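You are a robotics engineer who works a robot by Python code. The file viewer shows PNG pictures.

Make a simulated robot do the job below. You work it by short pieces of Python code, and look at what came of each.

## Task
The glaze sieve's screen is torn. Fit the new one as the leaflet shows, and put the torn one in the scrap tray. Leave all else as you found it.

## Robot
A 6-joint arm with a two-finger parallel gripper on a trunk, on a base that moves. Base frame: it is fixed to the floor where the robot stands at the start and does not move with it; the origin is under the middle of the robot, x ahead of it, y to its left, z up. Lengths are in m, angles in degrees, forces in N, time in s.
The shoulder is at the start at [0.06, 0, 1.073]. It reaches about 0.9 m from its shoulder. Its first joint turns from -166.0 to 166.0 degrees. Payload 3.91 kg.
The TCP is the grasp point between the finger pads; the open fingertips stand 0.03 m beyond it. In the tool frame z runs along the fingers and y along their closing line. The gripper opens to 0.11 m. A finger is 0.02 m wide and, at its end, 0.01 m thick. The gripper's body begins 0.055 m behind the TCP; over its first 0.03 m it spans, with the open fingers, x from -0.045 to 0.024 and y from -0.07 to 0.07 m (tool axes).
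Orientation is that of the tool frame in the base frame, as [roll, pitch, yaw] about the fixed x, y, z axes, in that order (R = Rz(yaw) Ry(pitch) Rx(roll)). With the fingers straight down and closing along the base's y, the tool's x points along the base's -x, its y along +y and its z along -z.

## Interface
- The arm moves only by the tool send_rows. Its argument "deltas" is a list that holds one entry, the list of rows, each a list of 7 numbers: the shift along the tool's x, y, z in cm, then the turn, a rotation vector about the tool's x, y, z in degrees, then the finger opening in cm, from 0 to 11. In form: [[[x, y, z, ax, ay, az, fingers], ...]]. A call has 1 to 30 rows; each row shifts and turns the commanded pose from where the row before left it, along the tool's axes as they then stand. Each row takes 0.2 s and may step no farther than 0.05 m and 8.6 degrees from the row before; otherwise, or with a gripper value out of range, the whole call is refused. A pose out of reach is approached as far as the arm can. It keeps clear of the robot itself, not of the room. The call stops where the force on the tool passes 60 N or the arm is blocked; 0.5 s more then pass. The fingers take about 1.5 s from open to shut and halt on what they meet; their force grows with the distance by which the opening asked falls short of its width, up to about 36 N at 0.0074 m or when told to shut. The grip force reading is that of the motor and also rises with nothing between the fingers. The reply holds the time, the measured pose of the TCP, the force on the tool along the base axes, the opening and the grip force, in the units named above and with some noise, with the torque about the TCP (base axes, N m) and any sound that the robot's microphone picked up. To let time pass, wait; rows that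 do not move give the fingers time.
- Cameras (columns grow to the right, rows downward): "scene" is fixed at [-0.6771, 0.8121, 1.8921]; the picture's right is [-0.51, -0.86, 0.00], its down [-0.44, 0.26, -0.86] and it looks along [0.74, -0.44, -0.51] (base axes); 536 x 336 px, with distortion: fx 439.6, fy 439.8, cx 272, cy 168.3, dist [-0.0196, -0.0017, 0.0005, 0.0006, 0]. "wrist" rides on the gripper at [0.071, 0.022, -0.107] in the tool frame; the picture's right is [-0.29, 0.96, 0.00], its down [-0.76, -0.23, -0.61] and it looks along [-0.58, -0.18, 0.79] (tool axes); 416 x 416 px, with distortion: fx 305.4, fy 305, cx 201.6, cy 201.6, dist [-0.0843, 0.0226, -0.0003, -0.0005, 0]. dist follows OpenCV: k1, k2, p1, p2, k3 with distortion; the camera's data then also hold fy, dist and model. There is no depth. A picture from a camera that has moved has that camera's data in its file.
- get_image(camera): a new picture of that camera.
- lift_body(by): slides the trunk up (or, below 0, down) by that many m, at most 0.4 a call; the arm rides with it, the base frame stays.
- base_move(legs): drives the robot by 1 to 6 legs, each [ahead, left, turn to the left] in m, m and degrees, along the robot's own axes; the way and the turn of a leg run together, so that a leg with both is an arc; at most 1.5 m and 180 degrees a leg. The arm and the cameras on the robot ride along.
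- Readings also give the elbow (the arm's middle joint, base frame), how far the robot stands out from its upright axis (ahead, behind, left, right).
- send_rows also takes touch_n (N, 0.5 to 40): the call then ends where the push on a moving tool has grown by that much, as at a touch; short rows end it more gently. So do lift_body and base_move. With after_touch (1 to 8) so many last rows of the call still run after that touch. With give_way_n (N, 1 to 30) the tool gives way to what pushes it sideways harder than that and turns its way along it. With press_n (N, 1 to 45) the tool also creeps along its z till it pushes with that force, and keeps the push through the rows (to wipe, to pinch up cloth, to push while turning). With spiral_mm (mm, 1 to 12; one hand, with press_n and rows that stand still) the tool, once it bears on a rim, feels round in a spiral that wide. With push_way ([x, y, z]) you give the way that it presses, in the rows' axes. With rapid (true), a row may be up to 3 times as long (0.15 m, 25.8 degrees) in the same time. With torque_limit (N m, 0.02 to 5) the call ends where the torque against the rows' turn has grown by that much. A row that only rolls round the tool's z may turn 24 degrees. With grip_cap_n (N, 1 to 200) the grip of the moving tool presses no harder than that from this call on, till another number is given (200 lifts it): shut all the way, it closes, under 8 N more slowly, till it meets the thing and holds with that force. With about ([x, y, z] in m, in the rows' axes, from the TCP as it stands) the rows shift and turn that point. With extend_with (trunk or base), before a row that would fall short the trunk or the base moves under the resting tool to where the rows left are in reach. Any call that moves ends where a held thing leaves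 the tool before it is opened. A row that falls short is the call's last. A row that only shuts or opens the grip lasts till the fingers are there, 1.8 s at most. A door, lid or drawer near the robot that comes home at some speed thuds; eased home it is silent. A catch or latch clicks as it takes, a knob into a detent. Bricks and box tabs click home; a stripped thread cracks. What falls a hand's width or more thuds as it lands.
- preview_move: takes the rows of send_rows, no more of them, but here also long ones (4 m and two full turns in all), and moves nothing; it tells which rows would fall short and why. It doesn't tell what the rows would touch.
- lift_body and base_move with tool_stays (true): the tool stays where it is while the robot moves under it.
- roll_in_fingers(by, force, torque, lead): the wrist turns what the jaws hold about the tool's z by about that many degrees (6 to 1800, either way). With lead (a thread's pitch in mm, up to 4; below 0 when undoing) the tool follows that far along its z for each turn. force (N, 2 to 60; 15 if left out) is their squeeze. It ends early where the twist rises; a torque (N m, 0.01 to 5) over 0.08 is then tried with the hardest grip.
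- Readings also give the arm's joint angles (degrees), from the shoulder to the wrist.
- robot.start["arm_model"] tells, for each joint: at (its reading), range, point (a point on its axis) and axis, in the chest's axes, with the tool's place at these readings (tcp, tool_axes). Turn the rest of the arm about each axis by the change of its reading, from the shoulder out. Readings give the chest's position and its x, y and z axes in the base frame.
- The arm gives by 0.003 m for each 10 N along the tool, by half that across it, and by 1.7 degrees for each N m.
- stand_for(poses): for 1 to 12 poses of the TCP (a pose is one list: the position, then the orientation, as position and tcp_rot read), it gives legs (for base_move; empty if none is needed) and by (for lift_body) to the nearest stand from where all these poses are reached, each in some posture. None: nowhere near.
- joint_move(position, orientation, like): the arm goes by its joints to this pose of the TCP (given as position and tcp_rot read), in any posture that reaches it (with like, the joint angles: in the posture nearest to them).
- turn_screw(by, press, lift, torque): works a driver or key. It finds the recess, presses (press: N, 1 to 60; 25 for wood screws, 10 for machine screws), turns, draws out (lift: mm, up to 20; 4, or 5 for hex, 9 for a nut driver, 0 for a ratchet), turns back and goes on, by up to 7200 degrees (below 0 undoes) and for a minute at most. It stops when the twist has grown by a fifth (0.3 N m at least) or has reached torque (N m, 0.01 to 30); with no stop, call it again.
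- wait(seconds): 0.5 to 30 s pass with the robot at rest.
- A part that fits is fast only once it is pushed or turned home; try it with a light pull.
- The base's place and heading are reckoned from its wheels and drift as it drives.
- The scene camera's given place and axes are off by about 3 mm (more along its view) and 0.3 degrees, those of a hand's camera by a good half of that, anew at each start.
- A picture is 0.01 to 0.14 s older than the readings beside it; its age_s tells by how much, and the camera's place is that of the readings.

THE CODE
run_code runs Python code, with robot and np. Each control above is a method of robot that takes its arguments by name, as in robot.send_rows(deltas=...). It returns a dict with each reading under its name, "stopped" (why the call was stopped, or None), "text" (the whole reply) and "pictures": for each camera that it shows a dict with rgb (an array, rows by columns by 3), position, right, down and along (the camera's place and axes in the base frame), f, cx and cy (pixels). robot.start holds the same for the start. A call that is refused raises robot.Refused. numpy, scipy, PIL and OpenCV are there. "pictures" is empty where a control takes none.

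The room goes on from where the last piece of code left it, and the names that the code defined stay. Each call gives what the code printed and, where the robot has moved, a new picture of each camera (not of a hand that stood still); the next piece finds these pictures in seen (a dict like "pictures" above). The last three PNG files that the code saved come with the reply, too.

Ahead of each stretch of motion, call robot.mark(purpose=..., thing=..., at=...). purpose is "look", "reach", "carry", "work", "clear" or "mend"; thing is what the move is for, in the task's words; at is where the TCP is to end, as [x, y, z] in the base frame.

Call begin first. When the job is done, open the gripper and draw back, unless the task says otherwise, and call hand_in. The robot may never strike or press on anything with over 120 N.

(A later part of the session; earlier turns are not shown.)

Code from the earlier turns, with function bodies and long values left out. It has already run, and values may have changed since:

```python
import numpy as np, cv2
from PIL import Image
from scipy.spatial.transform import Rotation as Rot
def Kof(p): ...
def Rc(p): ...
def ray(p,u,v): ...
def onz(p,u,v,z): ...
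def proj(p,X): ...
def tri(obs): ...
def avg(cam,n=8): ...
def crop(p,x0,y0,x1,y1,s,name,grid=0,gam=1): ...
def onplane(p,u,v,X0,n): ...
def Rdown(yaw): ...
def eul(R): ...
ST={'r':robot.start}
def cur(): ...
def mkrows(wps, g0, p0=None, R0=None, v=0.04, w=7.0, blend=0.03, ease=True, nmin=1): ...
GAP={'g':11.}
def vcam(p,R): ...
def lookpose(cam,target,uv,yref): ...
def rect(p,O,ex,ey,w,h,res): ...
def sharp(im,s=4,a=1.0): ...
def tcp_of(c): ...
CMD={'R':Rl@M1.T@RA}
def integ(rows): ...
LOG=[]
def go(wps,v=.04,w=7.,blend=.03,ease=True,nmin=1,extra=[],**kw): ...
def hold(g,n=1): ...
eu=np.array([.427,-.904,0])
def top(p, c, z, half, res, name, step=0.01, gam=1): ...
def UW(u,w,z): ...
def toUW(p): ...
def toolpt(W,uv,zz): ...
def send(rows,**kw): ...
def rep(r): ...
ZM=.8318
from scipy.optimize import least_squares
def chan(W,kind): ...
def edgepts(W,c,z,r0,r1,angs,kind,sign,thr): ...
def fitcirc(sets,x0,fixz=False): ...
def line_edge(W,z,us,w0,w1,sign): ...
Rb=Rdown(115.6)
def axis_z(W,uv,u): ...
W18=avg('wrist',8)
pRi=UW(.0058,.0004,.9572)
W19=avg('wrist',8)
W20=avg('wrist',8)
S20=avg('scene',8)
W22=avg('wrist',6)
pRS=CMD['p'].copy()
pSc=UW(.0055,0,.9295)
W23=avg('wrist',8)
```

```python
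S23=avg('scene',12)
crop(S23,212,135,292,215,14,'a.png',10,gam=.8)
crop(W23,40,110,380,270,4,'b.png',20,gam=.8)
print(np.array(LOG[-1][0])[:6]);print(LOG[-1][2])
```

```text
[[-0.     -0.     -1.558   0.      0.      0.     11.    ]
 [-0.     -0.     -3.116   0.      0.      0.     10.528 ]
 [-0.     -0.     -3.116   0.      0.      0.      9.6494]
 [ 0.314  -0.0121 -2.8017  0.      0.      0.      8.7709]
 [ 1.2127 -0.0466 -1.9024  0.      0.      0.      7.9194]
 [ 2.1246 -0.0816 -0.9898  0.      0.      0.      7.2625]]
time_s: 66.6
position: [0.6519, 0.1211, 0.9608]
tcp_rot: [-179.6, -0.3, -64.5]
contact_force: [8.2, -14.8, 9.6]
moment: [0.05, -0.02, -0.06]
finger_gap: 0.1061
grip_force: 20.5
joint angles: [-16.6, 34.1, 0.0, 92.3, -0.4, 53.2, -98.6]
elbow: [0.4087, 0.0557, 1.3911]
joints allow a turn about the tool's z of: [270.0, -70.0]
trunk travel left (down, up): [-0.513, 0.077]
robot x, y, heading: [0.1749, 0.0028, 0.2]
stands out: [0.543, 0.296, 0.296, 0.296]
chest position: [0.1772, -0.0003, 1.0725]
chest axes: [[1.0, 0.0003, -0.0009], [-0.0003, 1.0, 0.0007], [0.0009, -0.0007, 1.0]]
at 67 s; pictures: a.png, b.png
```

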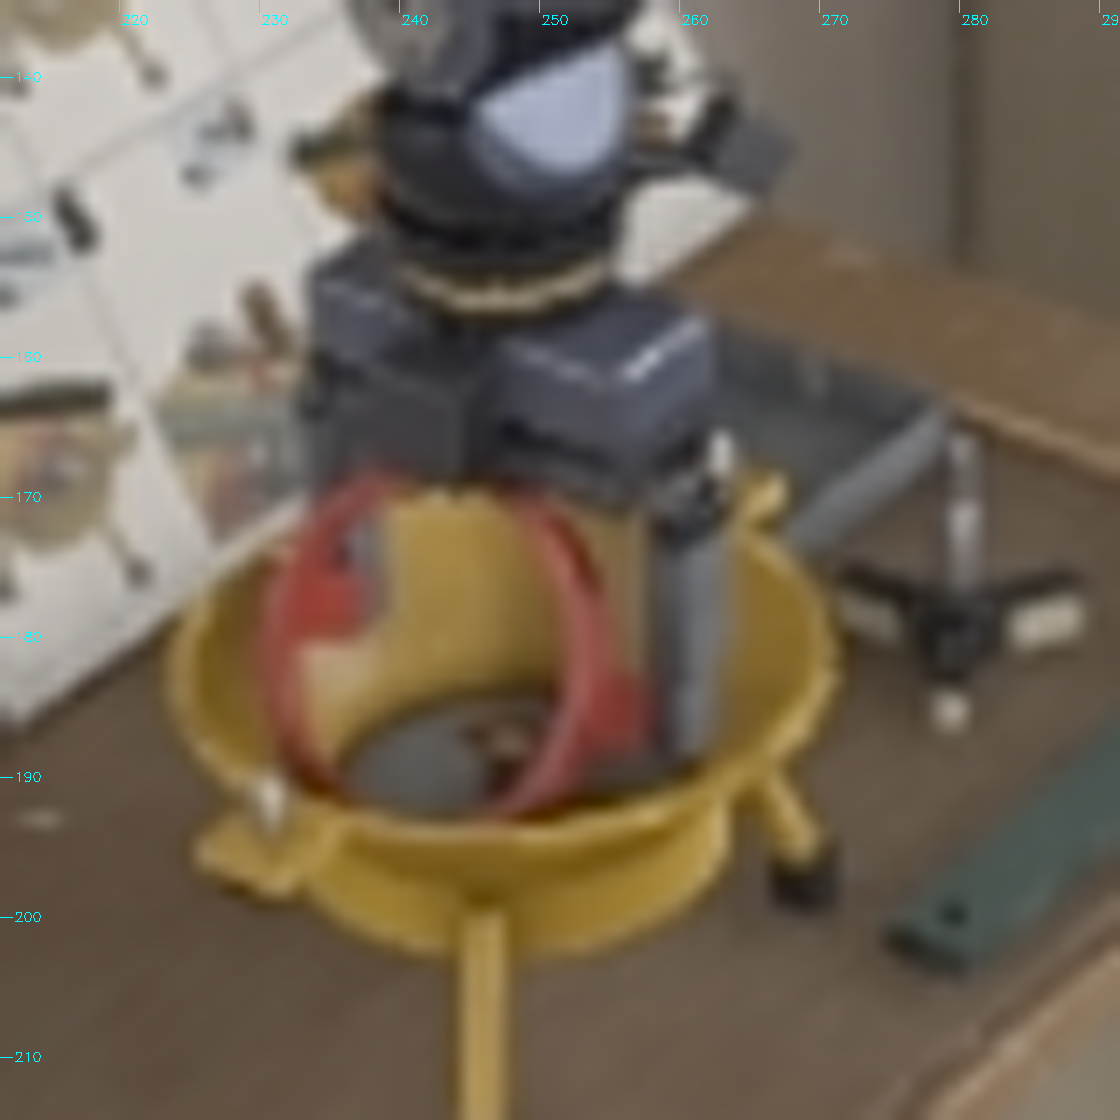

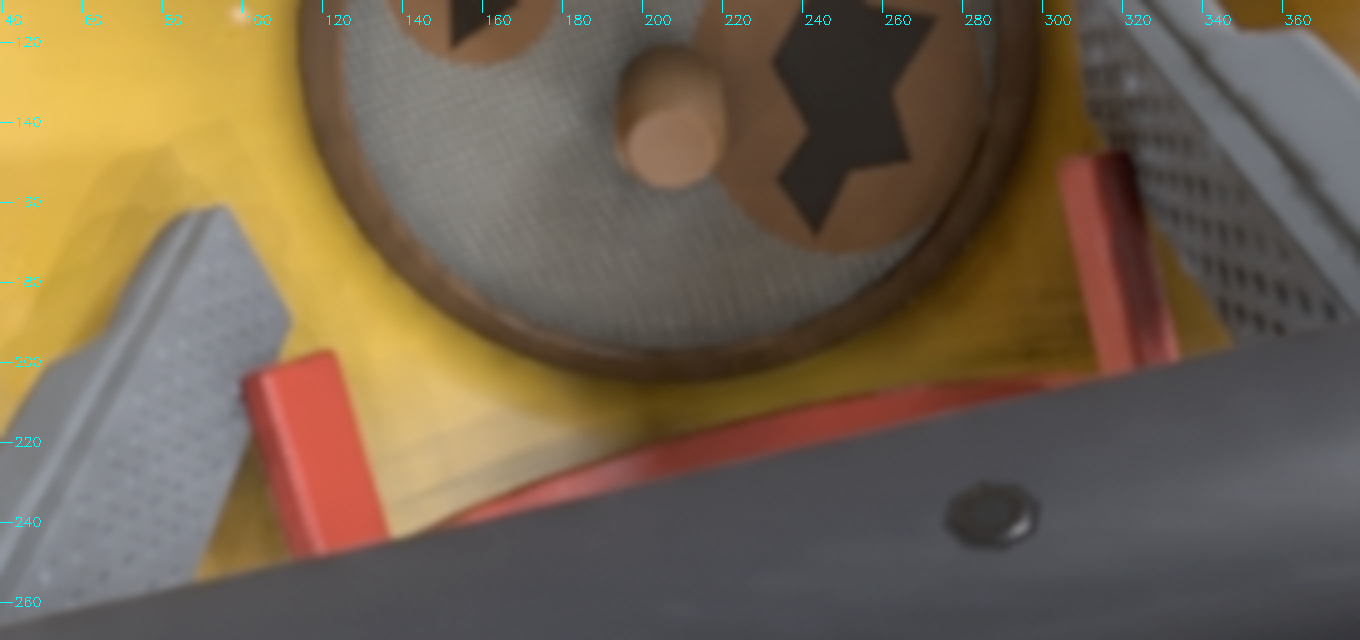

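```python
def tooly(W,uv,yy):
    o,d=ray(W,*uv);p,R=tcp_of(W);o=R.T@(o-p);d=R.T@d
    return o+d*(yy-o[1])/d[1]
crop(W23,70,165,170,265,8,'a.png',10,gam=.8);a=np.array(Image.open('a.png'))
crop(W23,280,115,380,215,8,'a.png',10,gam=.8);b=np.array(Image.open('a.png'))
Image.fromarray(np.hstack([a,b])).save('a.png')
print('back tab upper outer',tooly(W23,(100,204),-.0535),'upper inner',tooly(W23,(104.5,202.3),-.0495),'lower inner',tooly(W23,(122.3,197),-.0495))
print('back tab further',tooly(W23,(112,248),-.0535),tooly(W23,(137,244),-.0495))
print('front tab lower inner',tooly(W23,(304,149.7),.0495),'upper inner',tooly(W23,(313,148.5),.0495),'upper outer',tooly(W23,(321.5,147.5),.0535))
print('front further',tooly(W23,(314.5,202),.0495),tooly(W23,(324,201),.0495),tooly(W23,(333.5,199),.0535))
print('pad edges',tooly(W23,(96,161),-.054),tooly(W23,(112.5,189.5),-.054),tooly(W23,(90,250),-.054),tooly(W23,(308,100),.054),tooly(W23,(311,137),.054),tooly(W23,(346,195),.054))
```

```text
back tab upper outer [-0.0024 -0.0535  0.0106] upper inner [-0.0007 -0.0495  0.0084] lower inner [-0.0117 -0.0495  0.0268]
back tab further [-0.0214 -0.0535 -0.0017] [-0.0364 -0.0495  0.0142]
front tab lower inner [-0.0123  0.0495  0.0289] upper inner [-0.0015  0.0495  0.0104] upper outer [-0.0028  0.0535  0.0117]
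front further [-0.0376  0.0495  0.0174] [-0.0224  0.0495 -0.001 ] [-0.0219  0.0535 -0.0016]
pad edges [ 0.0118 -0.054   0.0297] [-0.0072 -0.054   0.0297] [-0.0081 -0.054  -0.0151] [0.0127 0.054  0.0293] [-0.0073  0.054   0.0308] [-0.0092  0.054  -0.0154]
at 67 s; pictures: a.png
```

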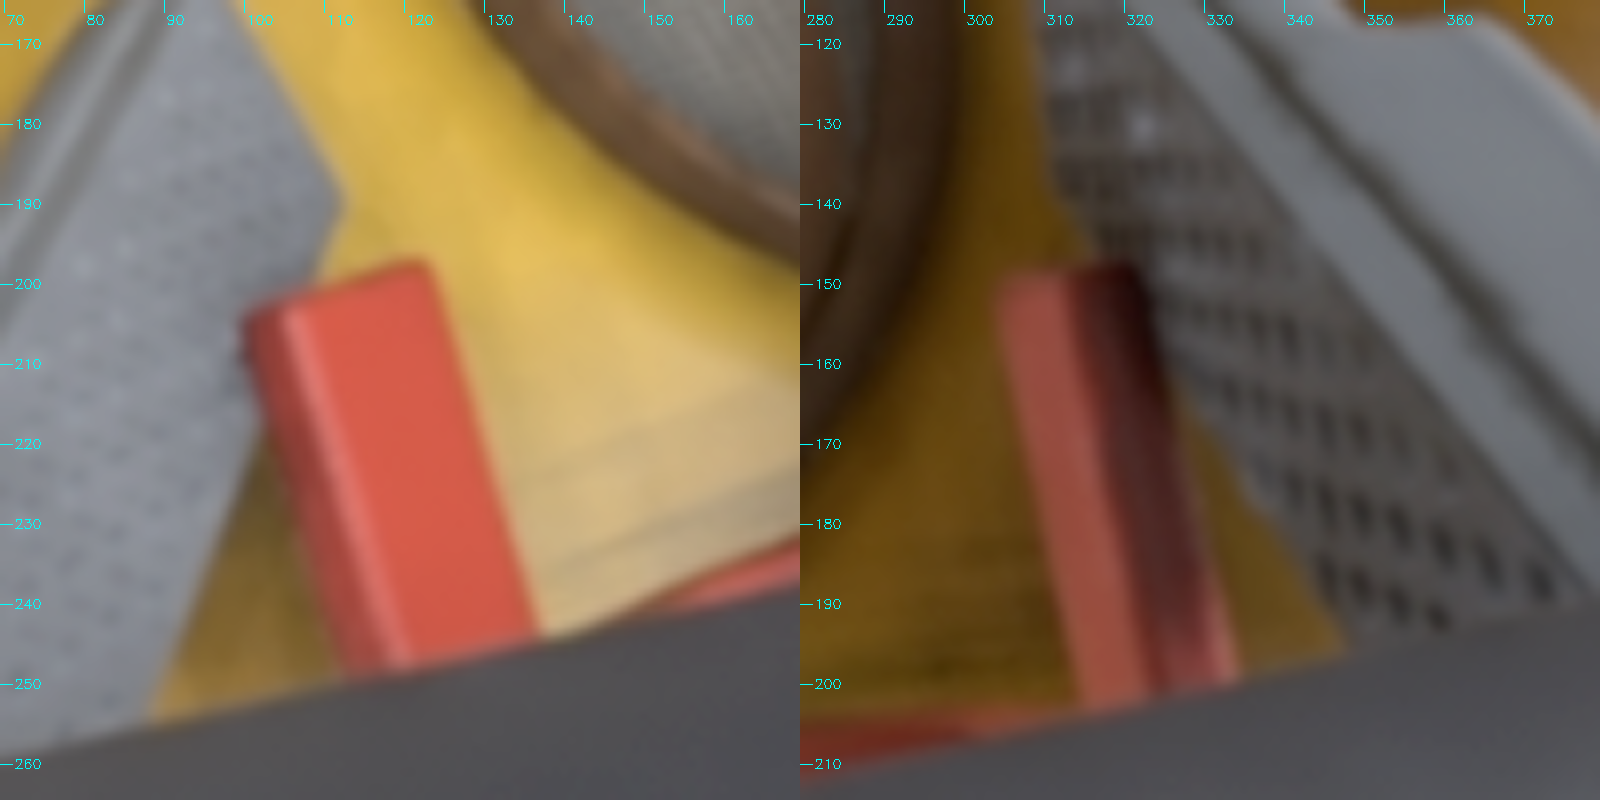

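```python
GAP['g']=0
pUp=UW(.007,0,1.04)
robot.mark(purpose='mend',thing='ring',at=pUp.tolist())
go([(UW(.010,0,.975),Rb,0),(pUp,Rb,0)],v=.012,blend=.01)
W24=avg('wrist',8);S24=avg('scene',12)
crop(S24,212,120,292,215,12,'a.png',10,gam=.8)
crop(W24,40,0,380,270,4,'b.png',20,gam=.8)
```

```text
t 68.7 F [0.0, -0.7, -0.7] M [-0.01, 0.0, 0.04] gap 0.1061 grip 20.5 stopped None
    UW [0.0056 0.0001 1.0398] cmd [0.007 0.    1.04 ] diff mm [-1.4  0.1 -0.2] deg [-0.22  0.   -0.  ]
at 69 s; pictures: scene, wrist, a.png, b.png
```

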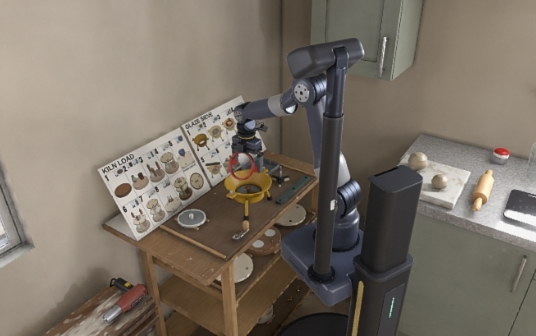

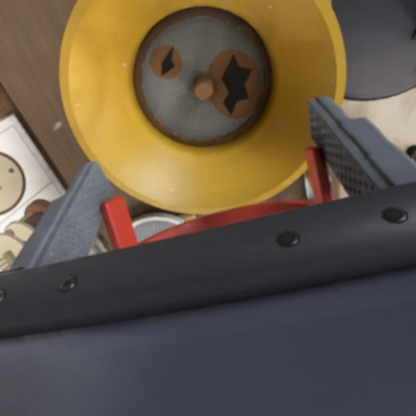

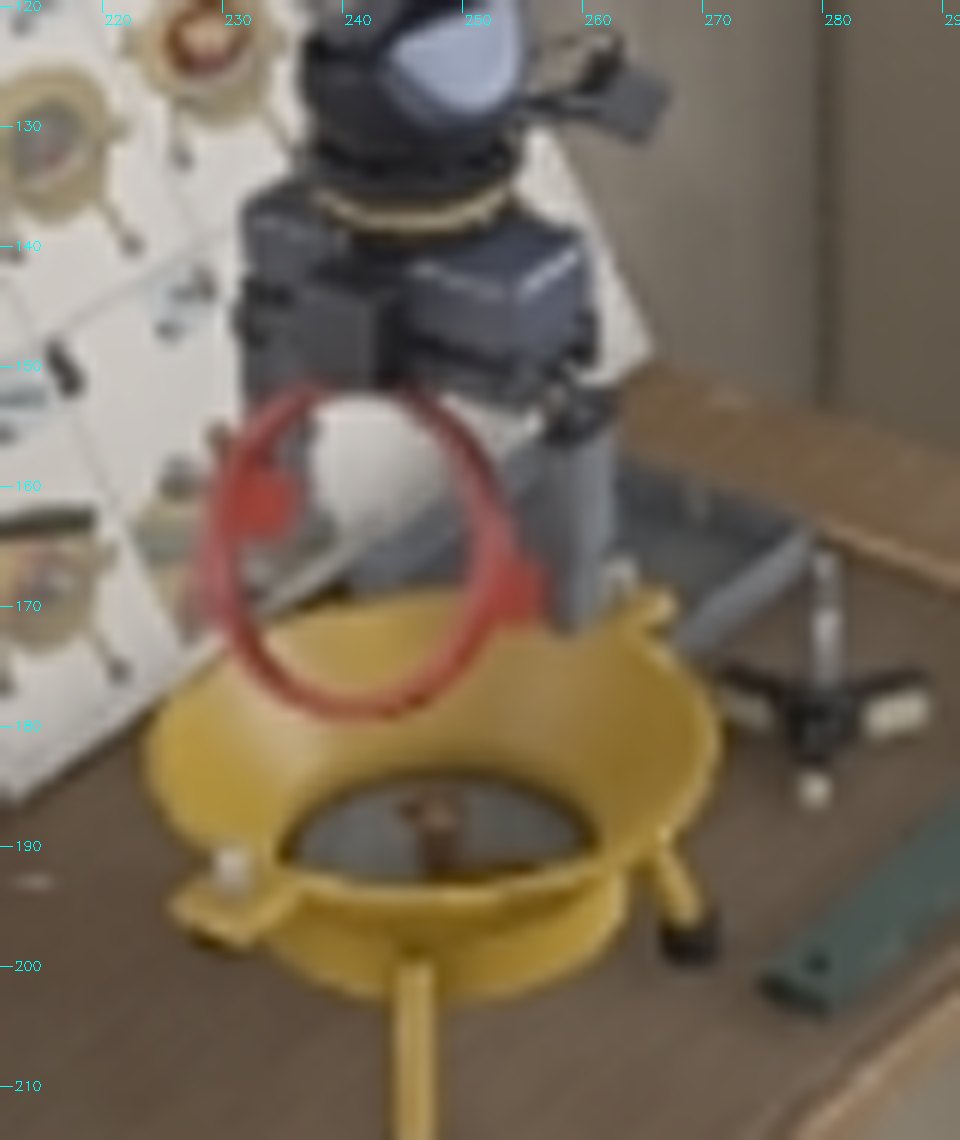

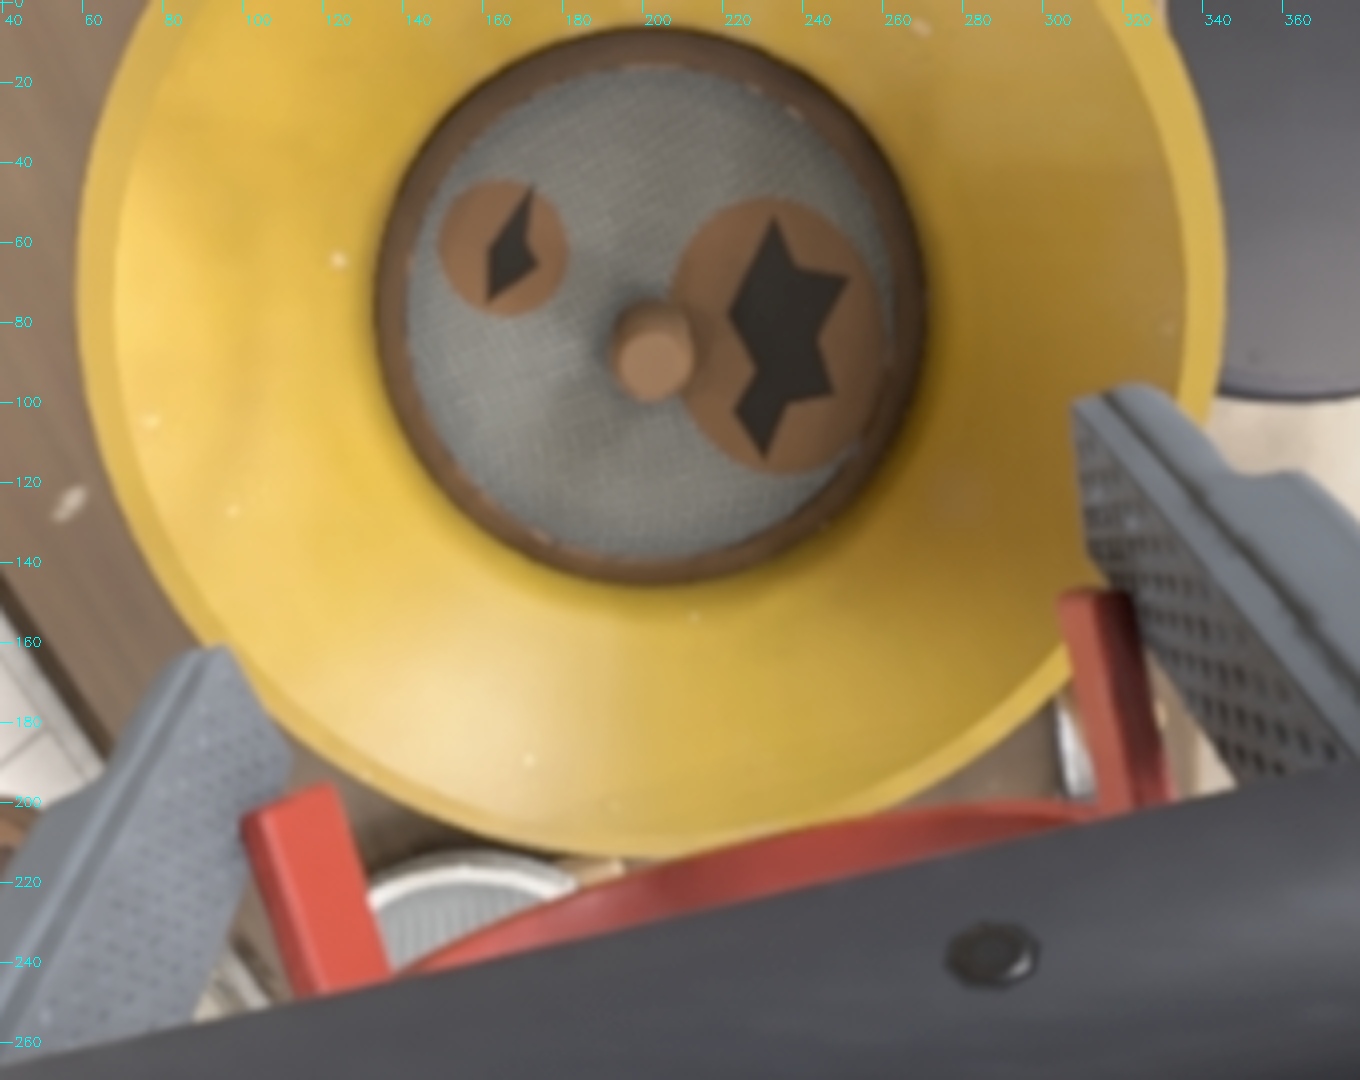

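```python
def ringpts(x,z,t):
    # tool frame; (x,z): middle of the tab's end; t: tilt (0 = tabs up)
    t=np.radians(t);a=np.array([np.sin(t),0,-np.cos(t)]);b=np.array([np.cos(t),0,np.sin(t)]);y=np.array([0,1.,0]);E=np.array([x,0,z])
    th=np.radians(np.arange(0,361,5))[:,None];L=[]
    for r,h in ((.0555,.0325),(.0475,.0325),(.0555,.040)): L.append(E-h*a+r*(np.cos(th)*b+np.sin(th)*y))
    for s in (-1,1):
        for yy in (.0492,.0532): L.append(np.array([E+s*yy*y+k*.0103*b-h*a for k,h in ((-1,.0325),(-1,0),(1,0),(1,.0325))]))
    return L,a,b,E
def drawtool(W,pose,L,box,s,name):
    p,R=pose;x0,y0,x1,y1=box
    im=cv2.resize(W['rgb'][y0:y1,x0:x1],None,fx=s,fy=s,interpolation=cv2.INTER_CUBIC).copy()
    for l in L:
        uv=(proj(W,p+l@R.T)-[x0,y0]+.5)*s;cv2.polylines(im,[uv.astype(np.int32)],False,(0,255,0),1)
    Image.fromarray(im).save(name)
for k in [((99.5,204.5),-.0532),((122.5,195),-.0492),((112,248),-.0532),((136.5,243),-.0492),((304,148.5),.0492),((321.5,147),.0532),((314,203),.0492),((332.5,199),.0532)]: print(tooly(W24,*k))
L,a,b,E=ringpts(-.0066,.019,117)
drawtool(W24,tcp_of(W24),L,(40,100,380,270),4,'a.png')
drawtool(S24,tcp_of(W24),L,(212,135,282,195),14,'b.png')
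```

```text
[-0.0019 -0.0532  0.0095]
[-0.0109 -0.0492  0.0276]
[-0.0211 -0.0532 -0.0021]
[-0.0352 -0.0492  0.0138]
[-0.0105  0.0492  0.0272]
[-0.0019  0.0532  0.0105]
[-0.0382  0.0492  0.0174]
[-0.0222  0.0532 -0.0011]
at 69 s; pictures: a.png, b.png
```

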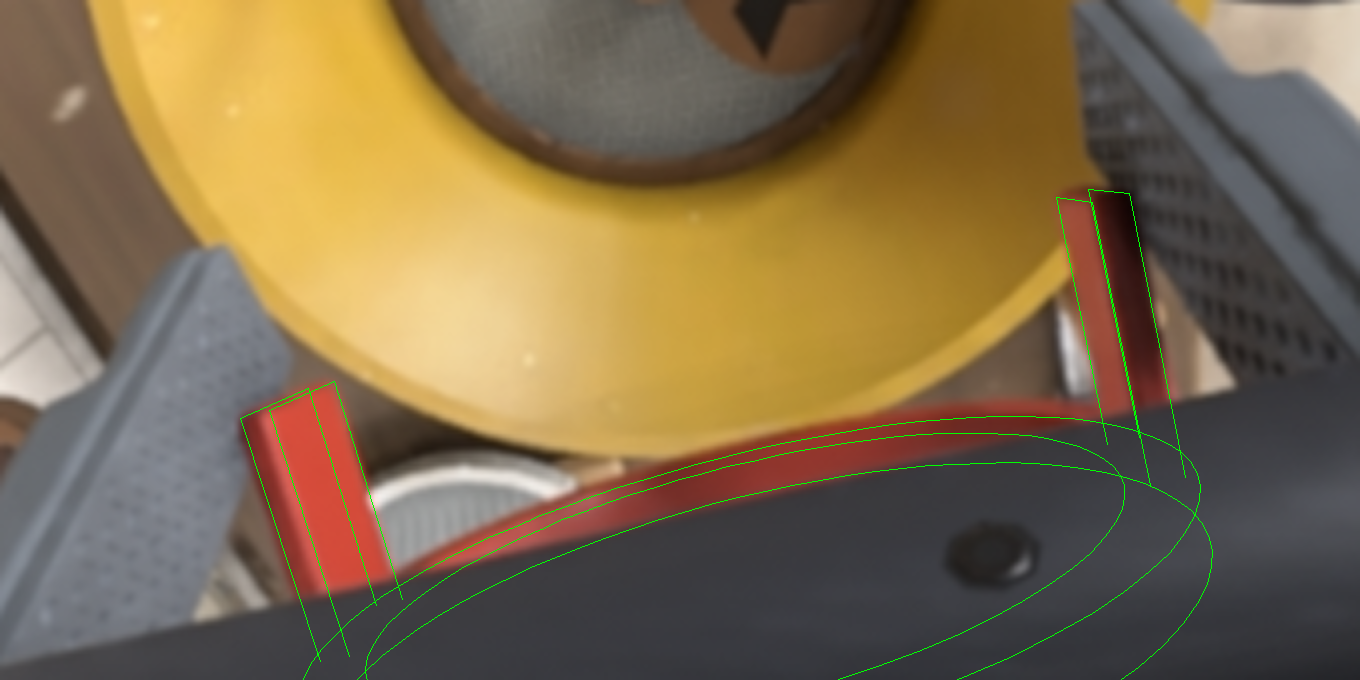

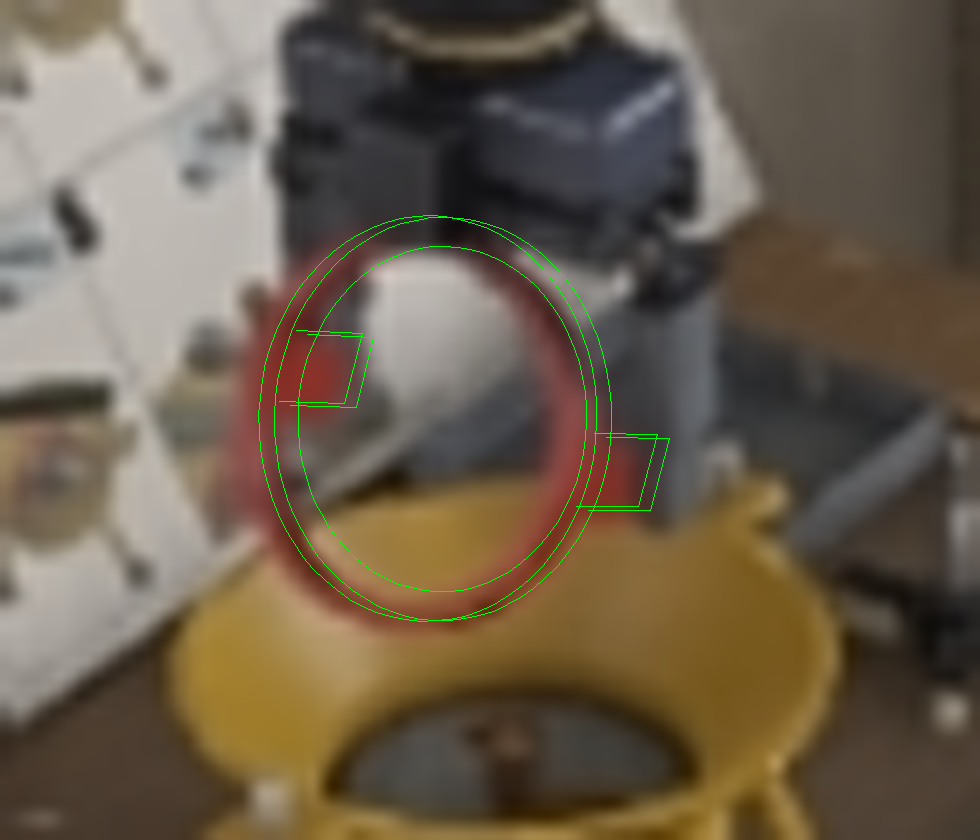

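```python
TH=55
Rt=Rb@Rot.from_euler('y',TH,degrees=True).as_matrix()
Pt=np.array([-.0057-.0026,0,.0127])   # pivot in the tool frame, less the camera's offset
Bu=-.170
def tcp_for_tilt(t):
    t=np.radians(t);a=np.array([np.sin(t),np.cos(t)]);b=np.array([np.cos(t),-np.sin(t)])
    P=np.array([Bu,ZM])+.038*a-.0612*b
    return UW(P[0],-.010,P[1])-Rt@Pt
for t in (60,45,30,15,0): print(t,toUW(tcp_for_tilt(t)))
p60=tcp_for_tilt(60)
wps=[(UW(-.06,-.004,1.075),Rb@Rot.from_euler('y',18,degrees=True).as_matrix(),0),(np.array([p60[0],p60[1],1.065]),Rb@Rot.from_euler('y',45,degrees=True).as_matrix(),0),(p60+[0,0,.012],Rt,0)]
rows=mkrows(wps+[(tcp_for_tilt(0),Rt,0)],0,CMD['p'],CMD['R'],v=.03,w=6,blend=.04)
print(len(rows),robot.preview_move(deltas=[rows])['text'])
```

```text
60 [-0.1733 -0.01    0.9179]
45 [-0.192 -0.01   0.916]
30 [-0.2096 -0.01    0.9094]
15 [-0.2249 -0.01    0.8984]
0 [-0.2368 -0.01    0.8839]
16 every row is in reach
at 69 s; pictures: scene, wrist
```

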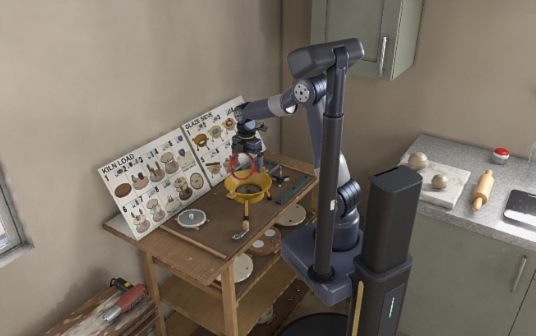

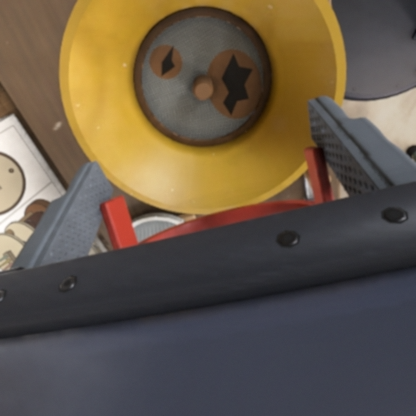

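```python
robot.mark(purpose='mend',thing='ring',at=tcp_for_tilt(0).tolist())
go(wps,v=.025,w=5,blend=.04)
W25=avg('wrist',8);S25=avg('scene',12)
drawtool(W25,tcp_of(W25),ringpts(-.0064,.0187,115)[0],(0,0,416,280),3,'a.png')
crop(S25,165,170,275,260,10,'b.png',10,gam=.8)
print(ST['r']['joint angles'])
```

```text
t 72.3 F [-0.3, 0.5, -0.7] M [-0.01, 0.03, -0.01] gap 0.1061 grip 20.7 stopped None
    UW [-0.1743 -0.0117  0.9308] cmd [-0.1733 -0.01    0.9299] diff mm [-1.  -1.7  0.9] deg [ 0.34 -0.03 -0.25]
[-59.7, 55.2, 0.0, 78.8, -42.6, 85.8, -36.3]
at 72 s; pictures: scene, wrist, a.png, b.png
```

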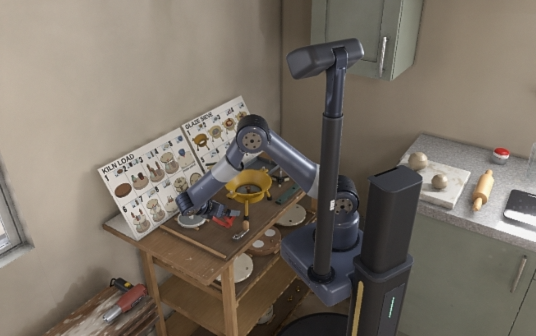

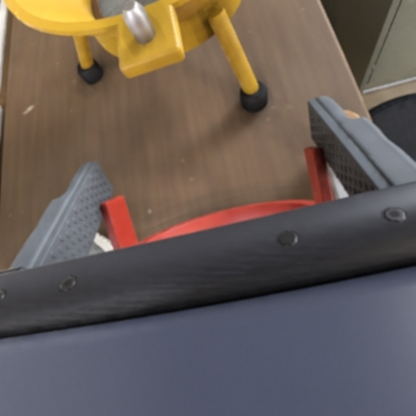

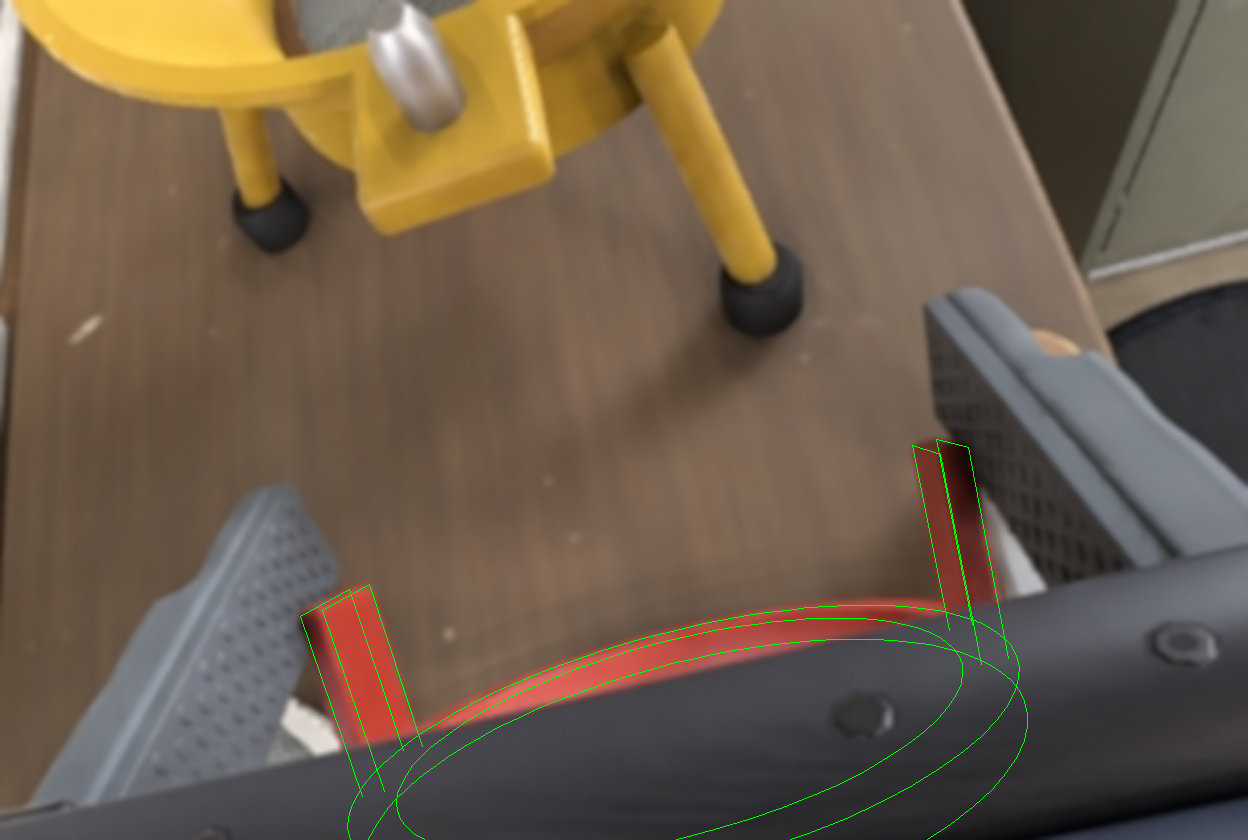

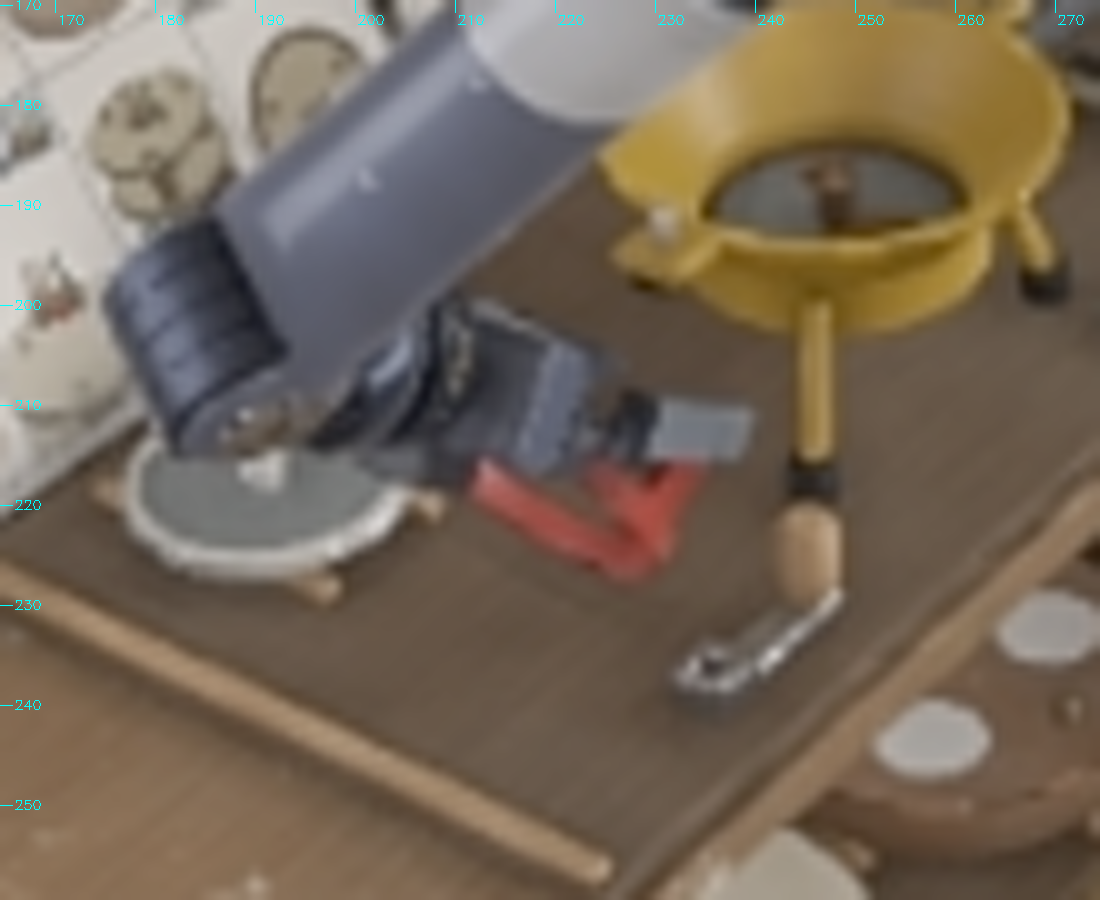

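```python
r=go([(p60+[0,0,-.008],Rt,0)],v=.002,ease=False,touch_n=2.5)
if r['stopped']:
    dz=CMD['p'][2]-p60[2];print('dz',dz)
    rows=[];prev=tcp_for_tilt(60)
    for t in np.linspace(60,24,10)[1:]:
        q=tcp_for_tilt(t);rows.append([*(Rt.T@(q-prev)*100).round(4).tolist(),0,0,0,0]);prev=q
    r=send(rows,press_n=3,push_way=(Rt.T@[0,0,-1.]).round(4).tolist(),grip_cap_n=14)
W26=avg('wrist',8);S26=avg('scene',12)
crop(W26,0,0,416,280,3,'a.png',20)
crop(S26,165,170,275,260,10,'b.png',10,gam=.8)
```

```text
t 74.6 F [1.0, -0.4, -0.1] M [0.0, 0.01, 0.03] gap 0.1061 grip 20.8 stopped stopped in row 9: the force on the tool changed by as much as was asked; the commanded pose now lies on the row's line, as far along as the tool got
    UW [-0.175  -0.0109  0.9162] cmd [-0.1733 -0.01    0.9162] diff mm [-1.6 -0.9 -0. ] deg [-0.21  0.21 -0.11]
dz -0.0016838546178893354
t 76.9 F [-0.7, -0.6, 3.1] M [-0.16, -0.02, -0.02] gap 0.1063 grip 15.7 stopped None
    UW [-0.2182 -0.0106  0.9106] cmd [-0.2161 -0.01    0.9038] diff mm [-2.1 -0.5  6.8] deg [-0.44  0.23 -0.27]
at 77 s; pictures: scene, wrist, a.png, b.png
```

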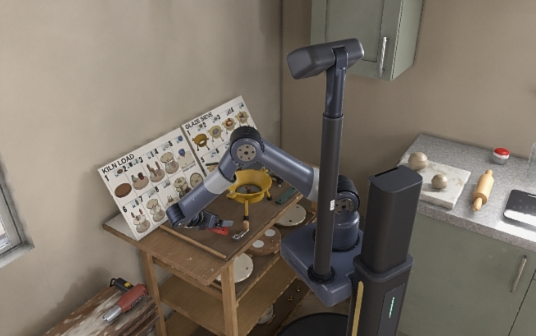

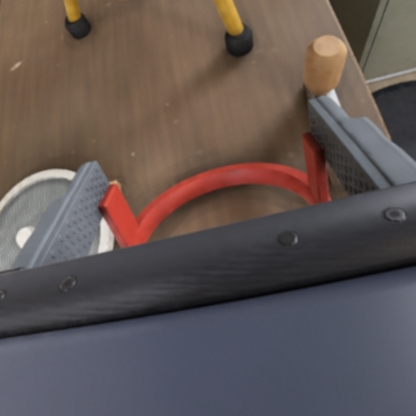

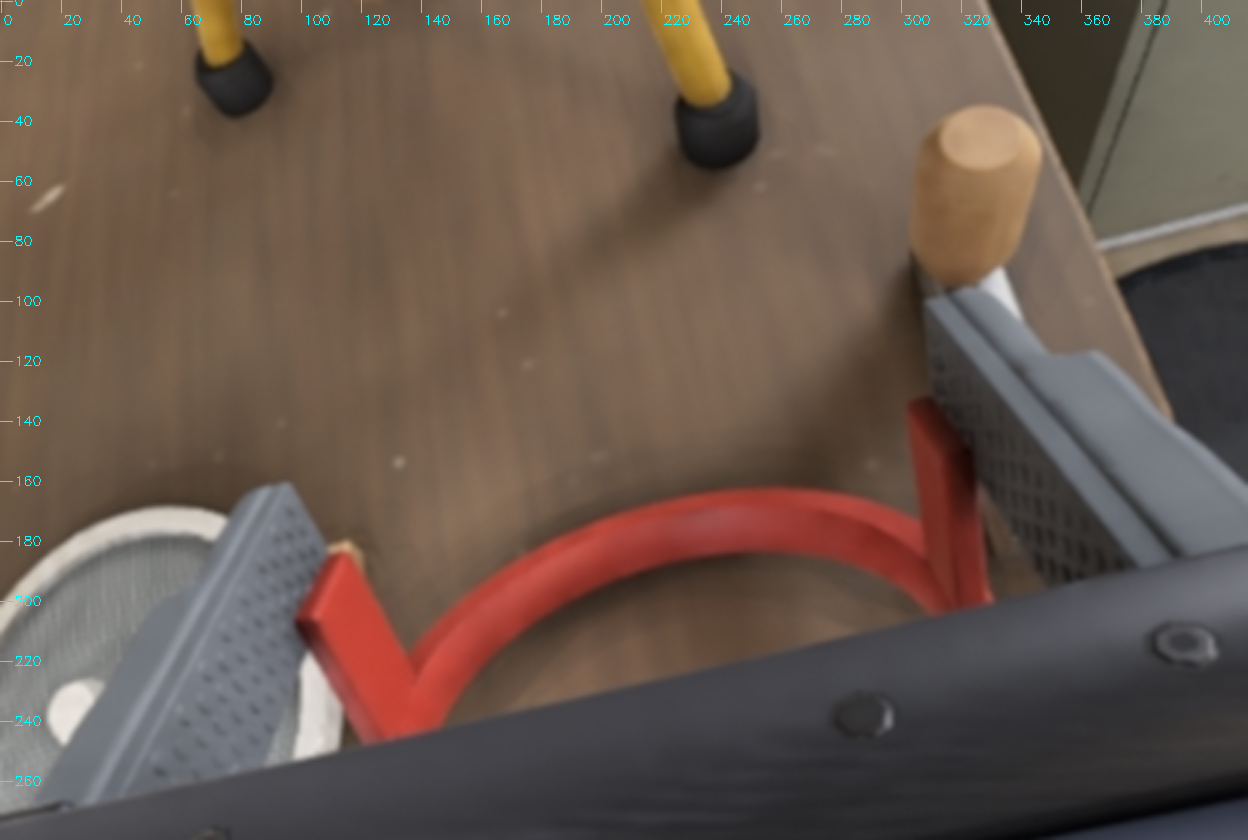

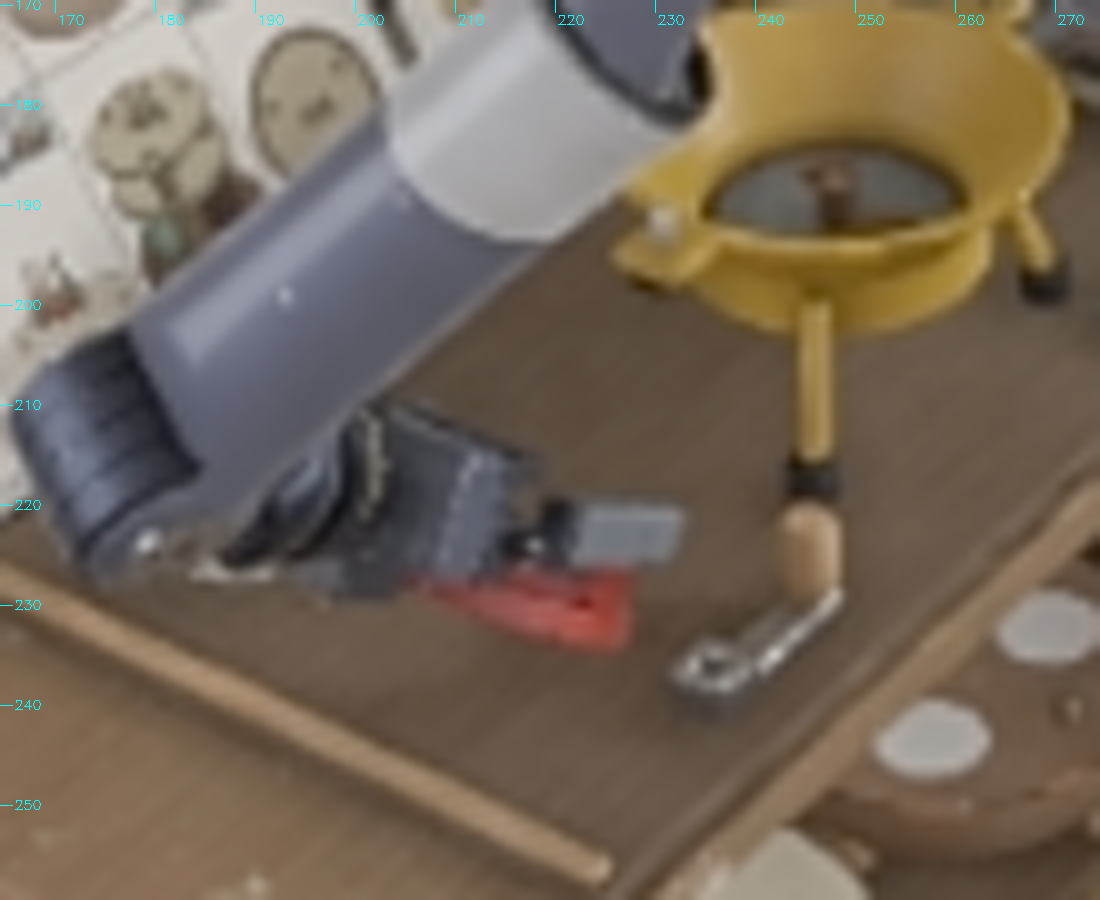

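```python
def fitring(W,obs,arc,x0):
    p,R=tcp_of(W)
    def f(x):
        L,a,b,E=ringpts(*x);y=np.array([0,1.,0]);res=[]
        for (s,yy,k),uv in obs: res+=list(proj(W,p+R@(E+s*yy*y+k*.0103*b))[0]-uv)
        th=np.radians(np.arange(-90,90,.2))[:,None];c=proj(W,p+(E-.0325*a+.0555*(np.cos(th)*b+np.sin(th)*y))@R.T)
        for uv in arc: res.append(np.linalg.norm(c-uv,axis=1).min())
        return np.array(res)
    s=least_squares(f,x0,x_scale=[.001,.001,1],diff_step=1e-2);return s.x,s.fun.round(1)
x,res=fitring(W26,[((-1,.0532,-1),(99,206)),((-1,.0492,1),(116,184)),((1,.0492,1),(302,134)),((1,.0532,-1),(323.5,149))],[(200,173),(255,162.3),(165,191),(290,166.5)],[-.004,.02,90])
print(x,res)
L,a,b,E=ringpts(*x);drawtool(W26,tcp_of(W26),L,(0,0,416,280),3,'a.png')
p,R=tcp_of(W26);print('B',toUW(p+R@(E-.04*a+.0555*b)),'far edge',toUW(p+R@(E-.04*a-.0555*b)),'tcp',toUW(p))
```

```text
[-0.0023  0.0182 91.1601] [-0.2  0.8  0.  -2.1 -0.4 -1.1 -0.   1.2  0.2  0.1  0.4  1.1]
B [-0.1835 -0.0125  0.8336] far edge [-0.2735 -0.0121  0.8986] tcp [-0.2187 -0.0119  0.9107]
at 77 s; pictures: a.png
```

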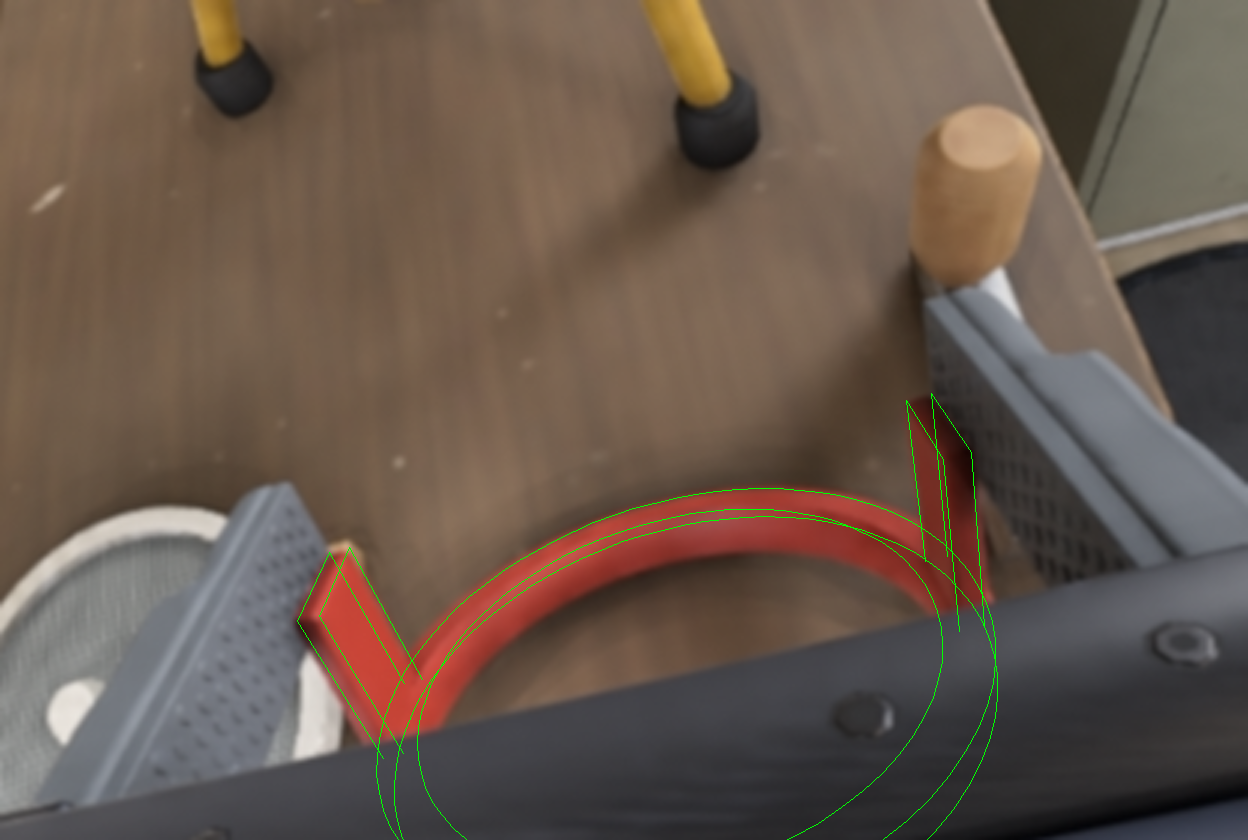

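```python
CMD['p'][2]=.9098
p_=CMD['p'].copy()
go([(p_+[0,0,.006],Rt,0),(p_+.024*eu+[0,0,.006],Rt,0),(p_+.024*eu+[0,0,.0005],Rt,0)],v=.008,blend=.004,ease=False)
def arcP(t):
    t=np.radians(t);a=np.array([np.sin(t),np.cos(t)]);b=np.array([np.cos(t),-np.sin(t)]);P=.037*a-.0555*b;return P[0]*eu+np.array([0,0,P[1]])
rows=[];ts=np.linspace(36,0,11)
for t0,t1 in zip(ts,ts[1:]): rows.append([*(Rt.T@(arcP(t1)-arcP(t0))*100).round(4).tolist(),0,0,0,0])
r=send(rows+hold(0,3),press_n=5,push_way=(Rt.T@[0,0,-1.]).round(4).tolist())
W27=avg('wrist',8);S27=avg('scene',12)
crop(W27,0,0,416,280,3,'a.png',20)
crop(S27,165,170,275,260,10,'b.png',10,gam=.8)
```

```text
t 78.3 F [-0.6, 0.3, 0.3] M [-0.02, 0.03, 0.01] gap 0.1062 grip 15.5 stopped None
    UW [-0.1942 -0.0114  0.9102] cmd [-0.1921 -0.01    0.9103] diff mm [-2.1 -1.3 -0.1] deg [-0.11  0.01 -0.08]
t 81.1 F [-0.8, -0.1, 2.9] M [-0.14, -0.05, 0.02] gap 0.1062 grip 15.0 stopped None
    mean force: [-0.14, -0.05, 2.05]
    UW [-0.2267 -0.0112  0.8924] cmd [-0.2244 -0.01    0.8847] diff mm [-2.3 -1.1  7.7] deg [-0.29 -0.33 -0.05]
at 81 s; pictures: scene, wrist, a.png, b.png
```

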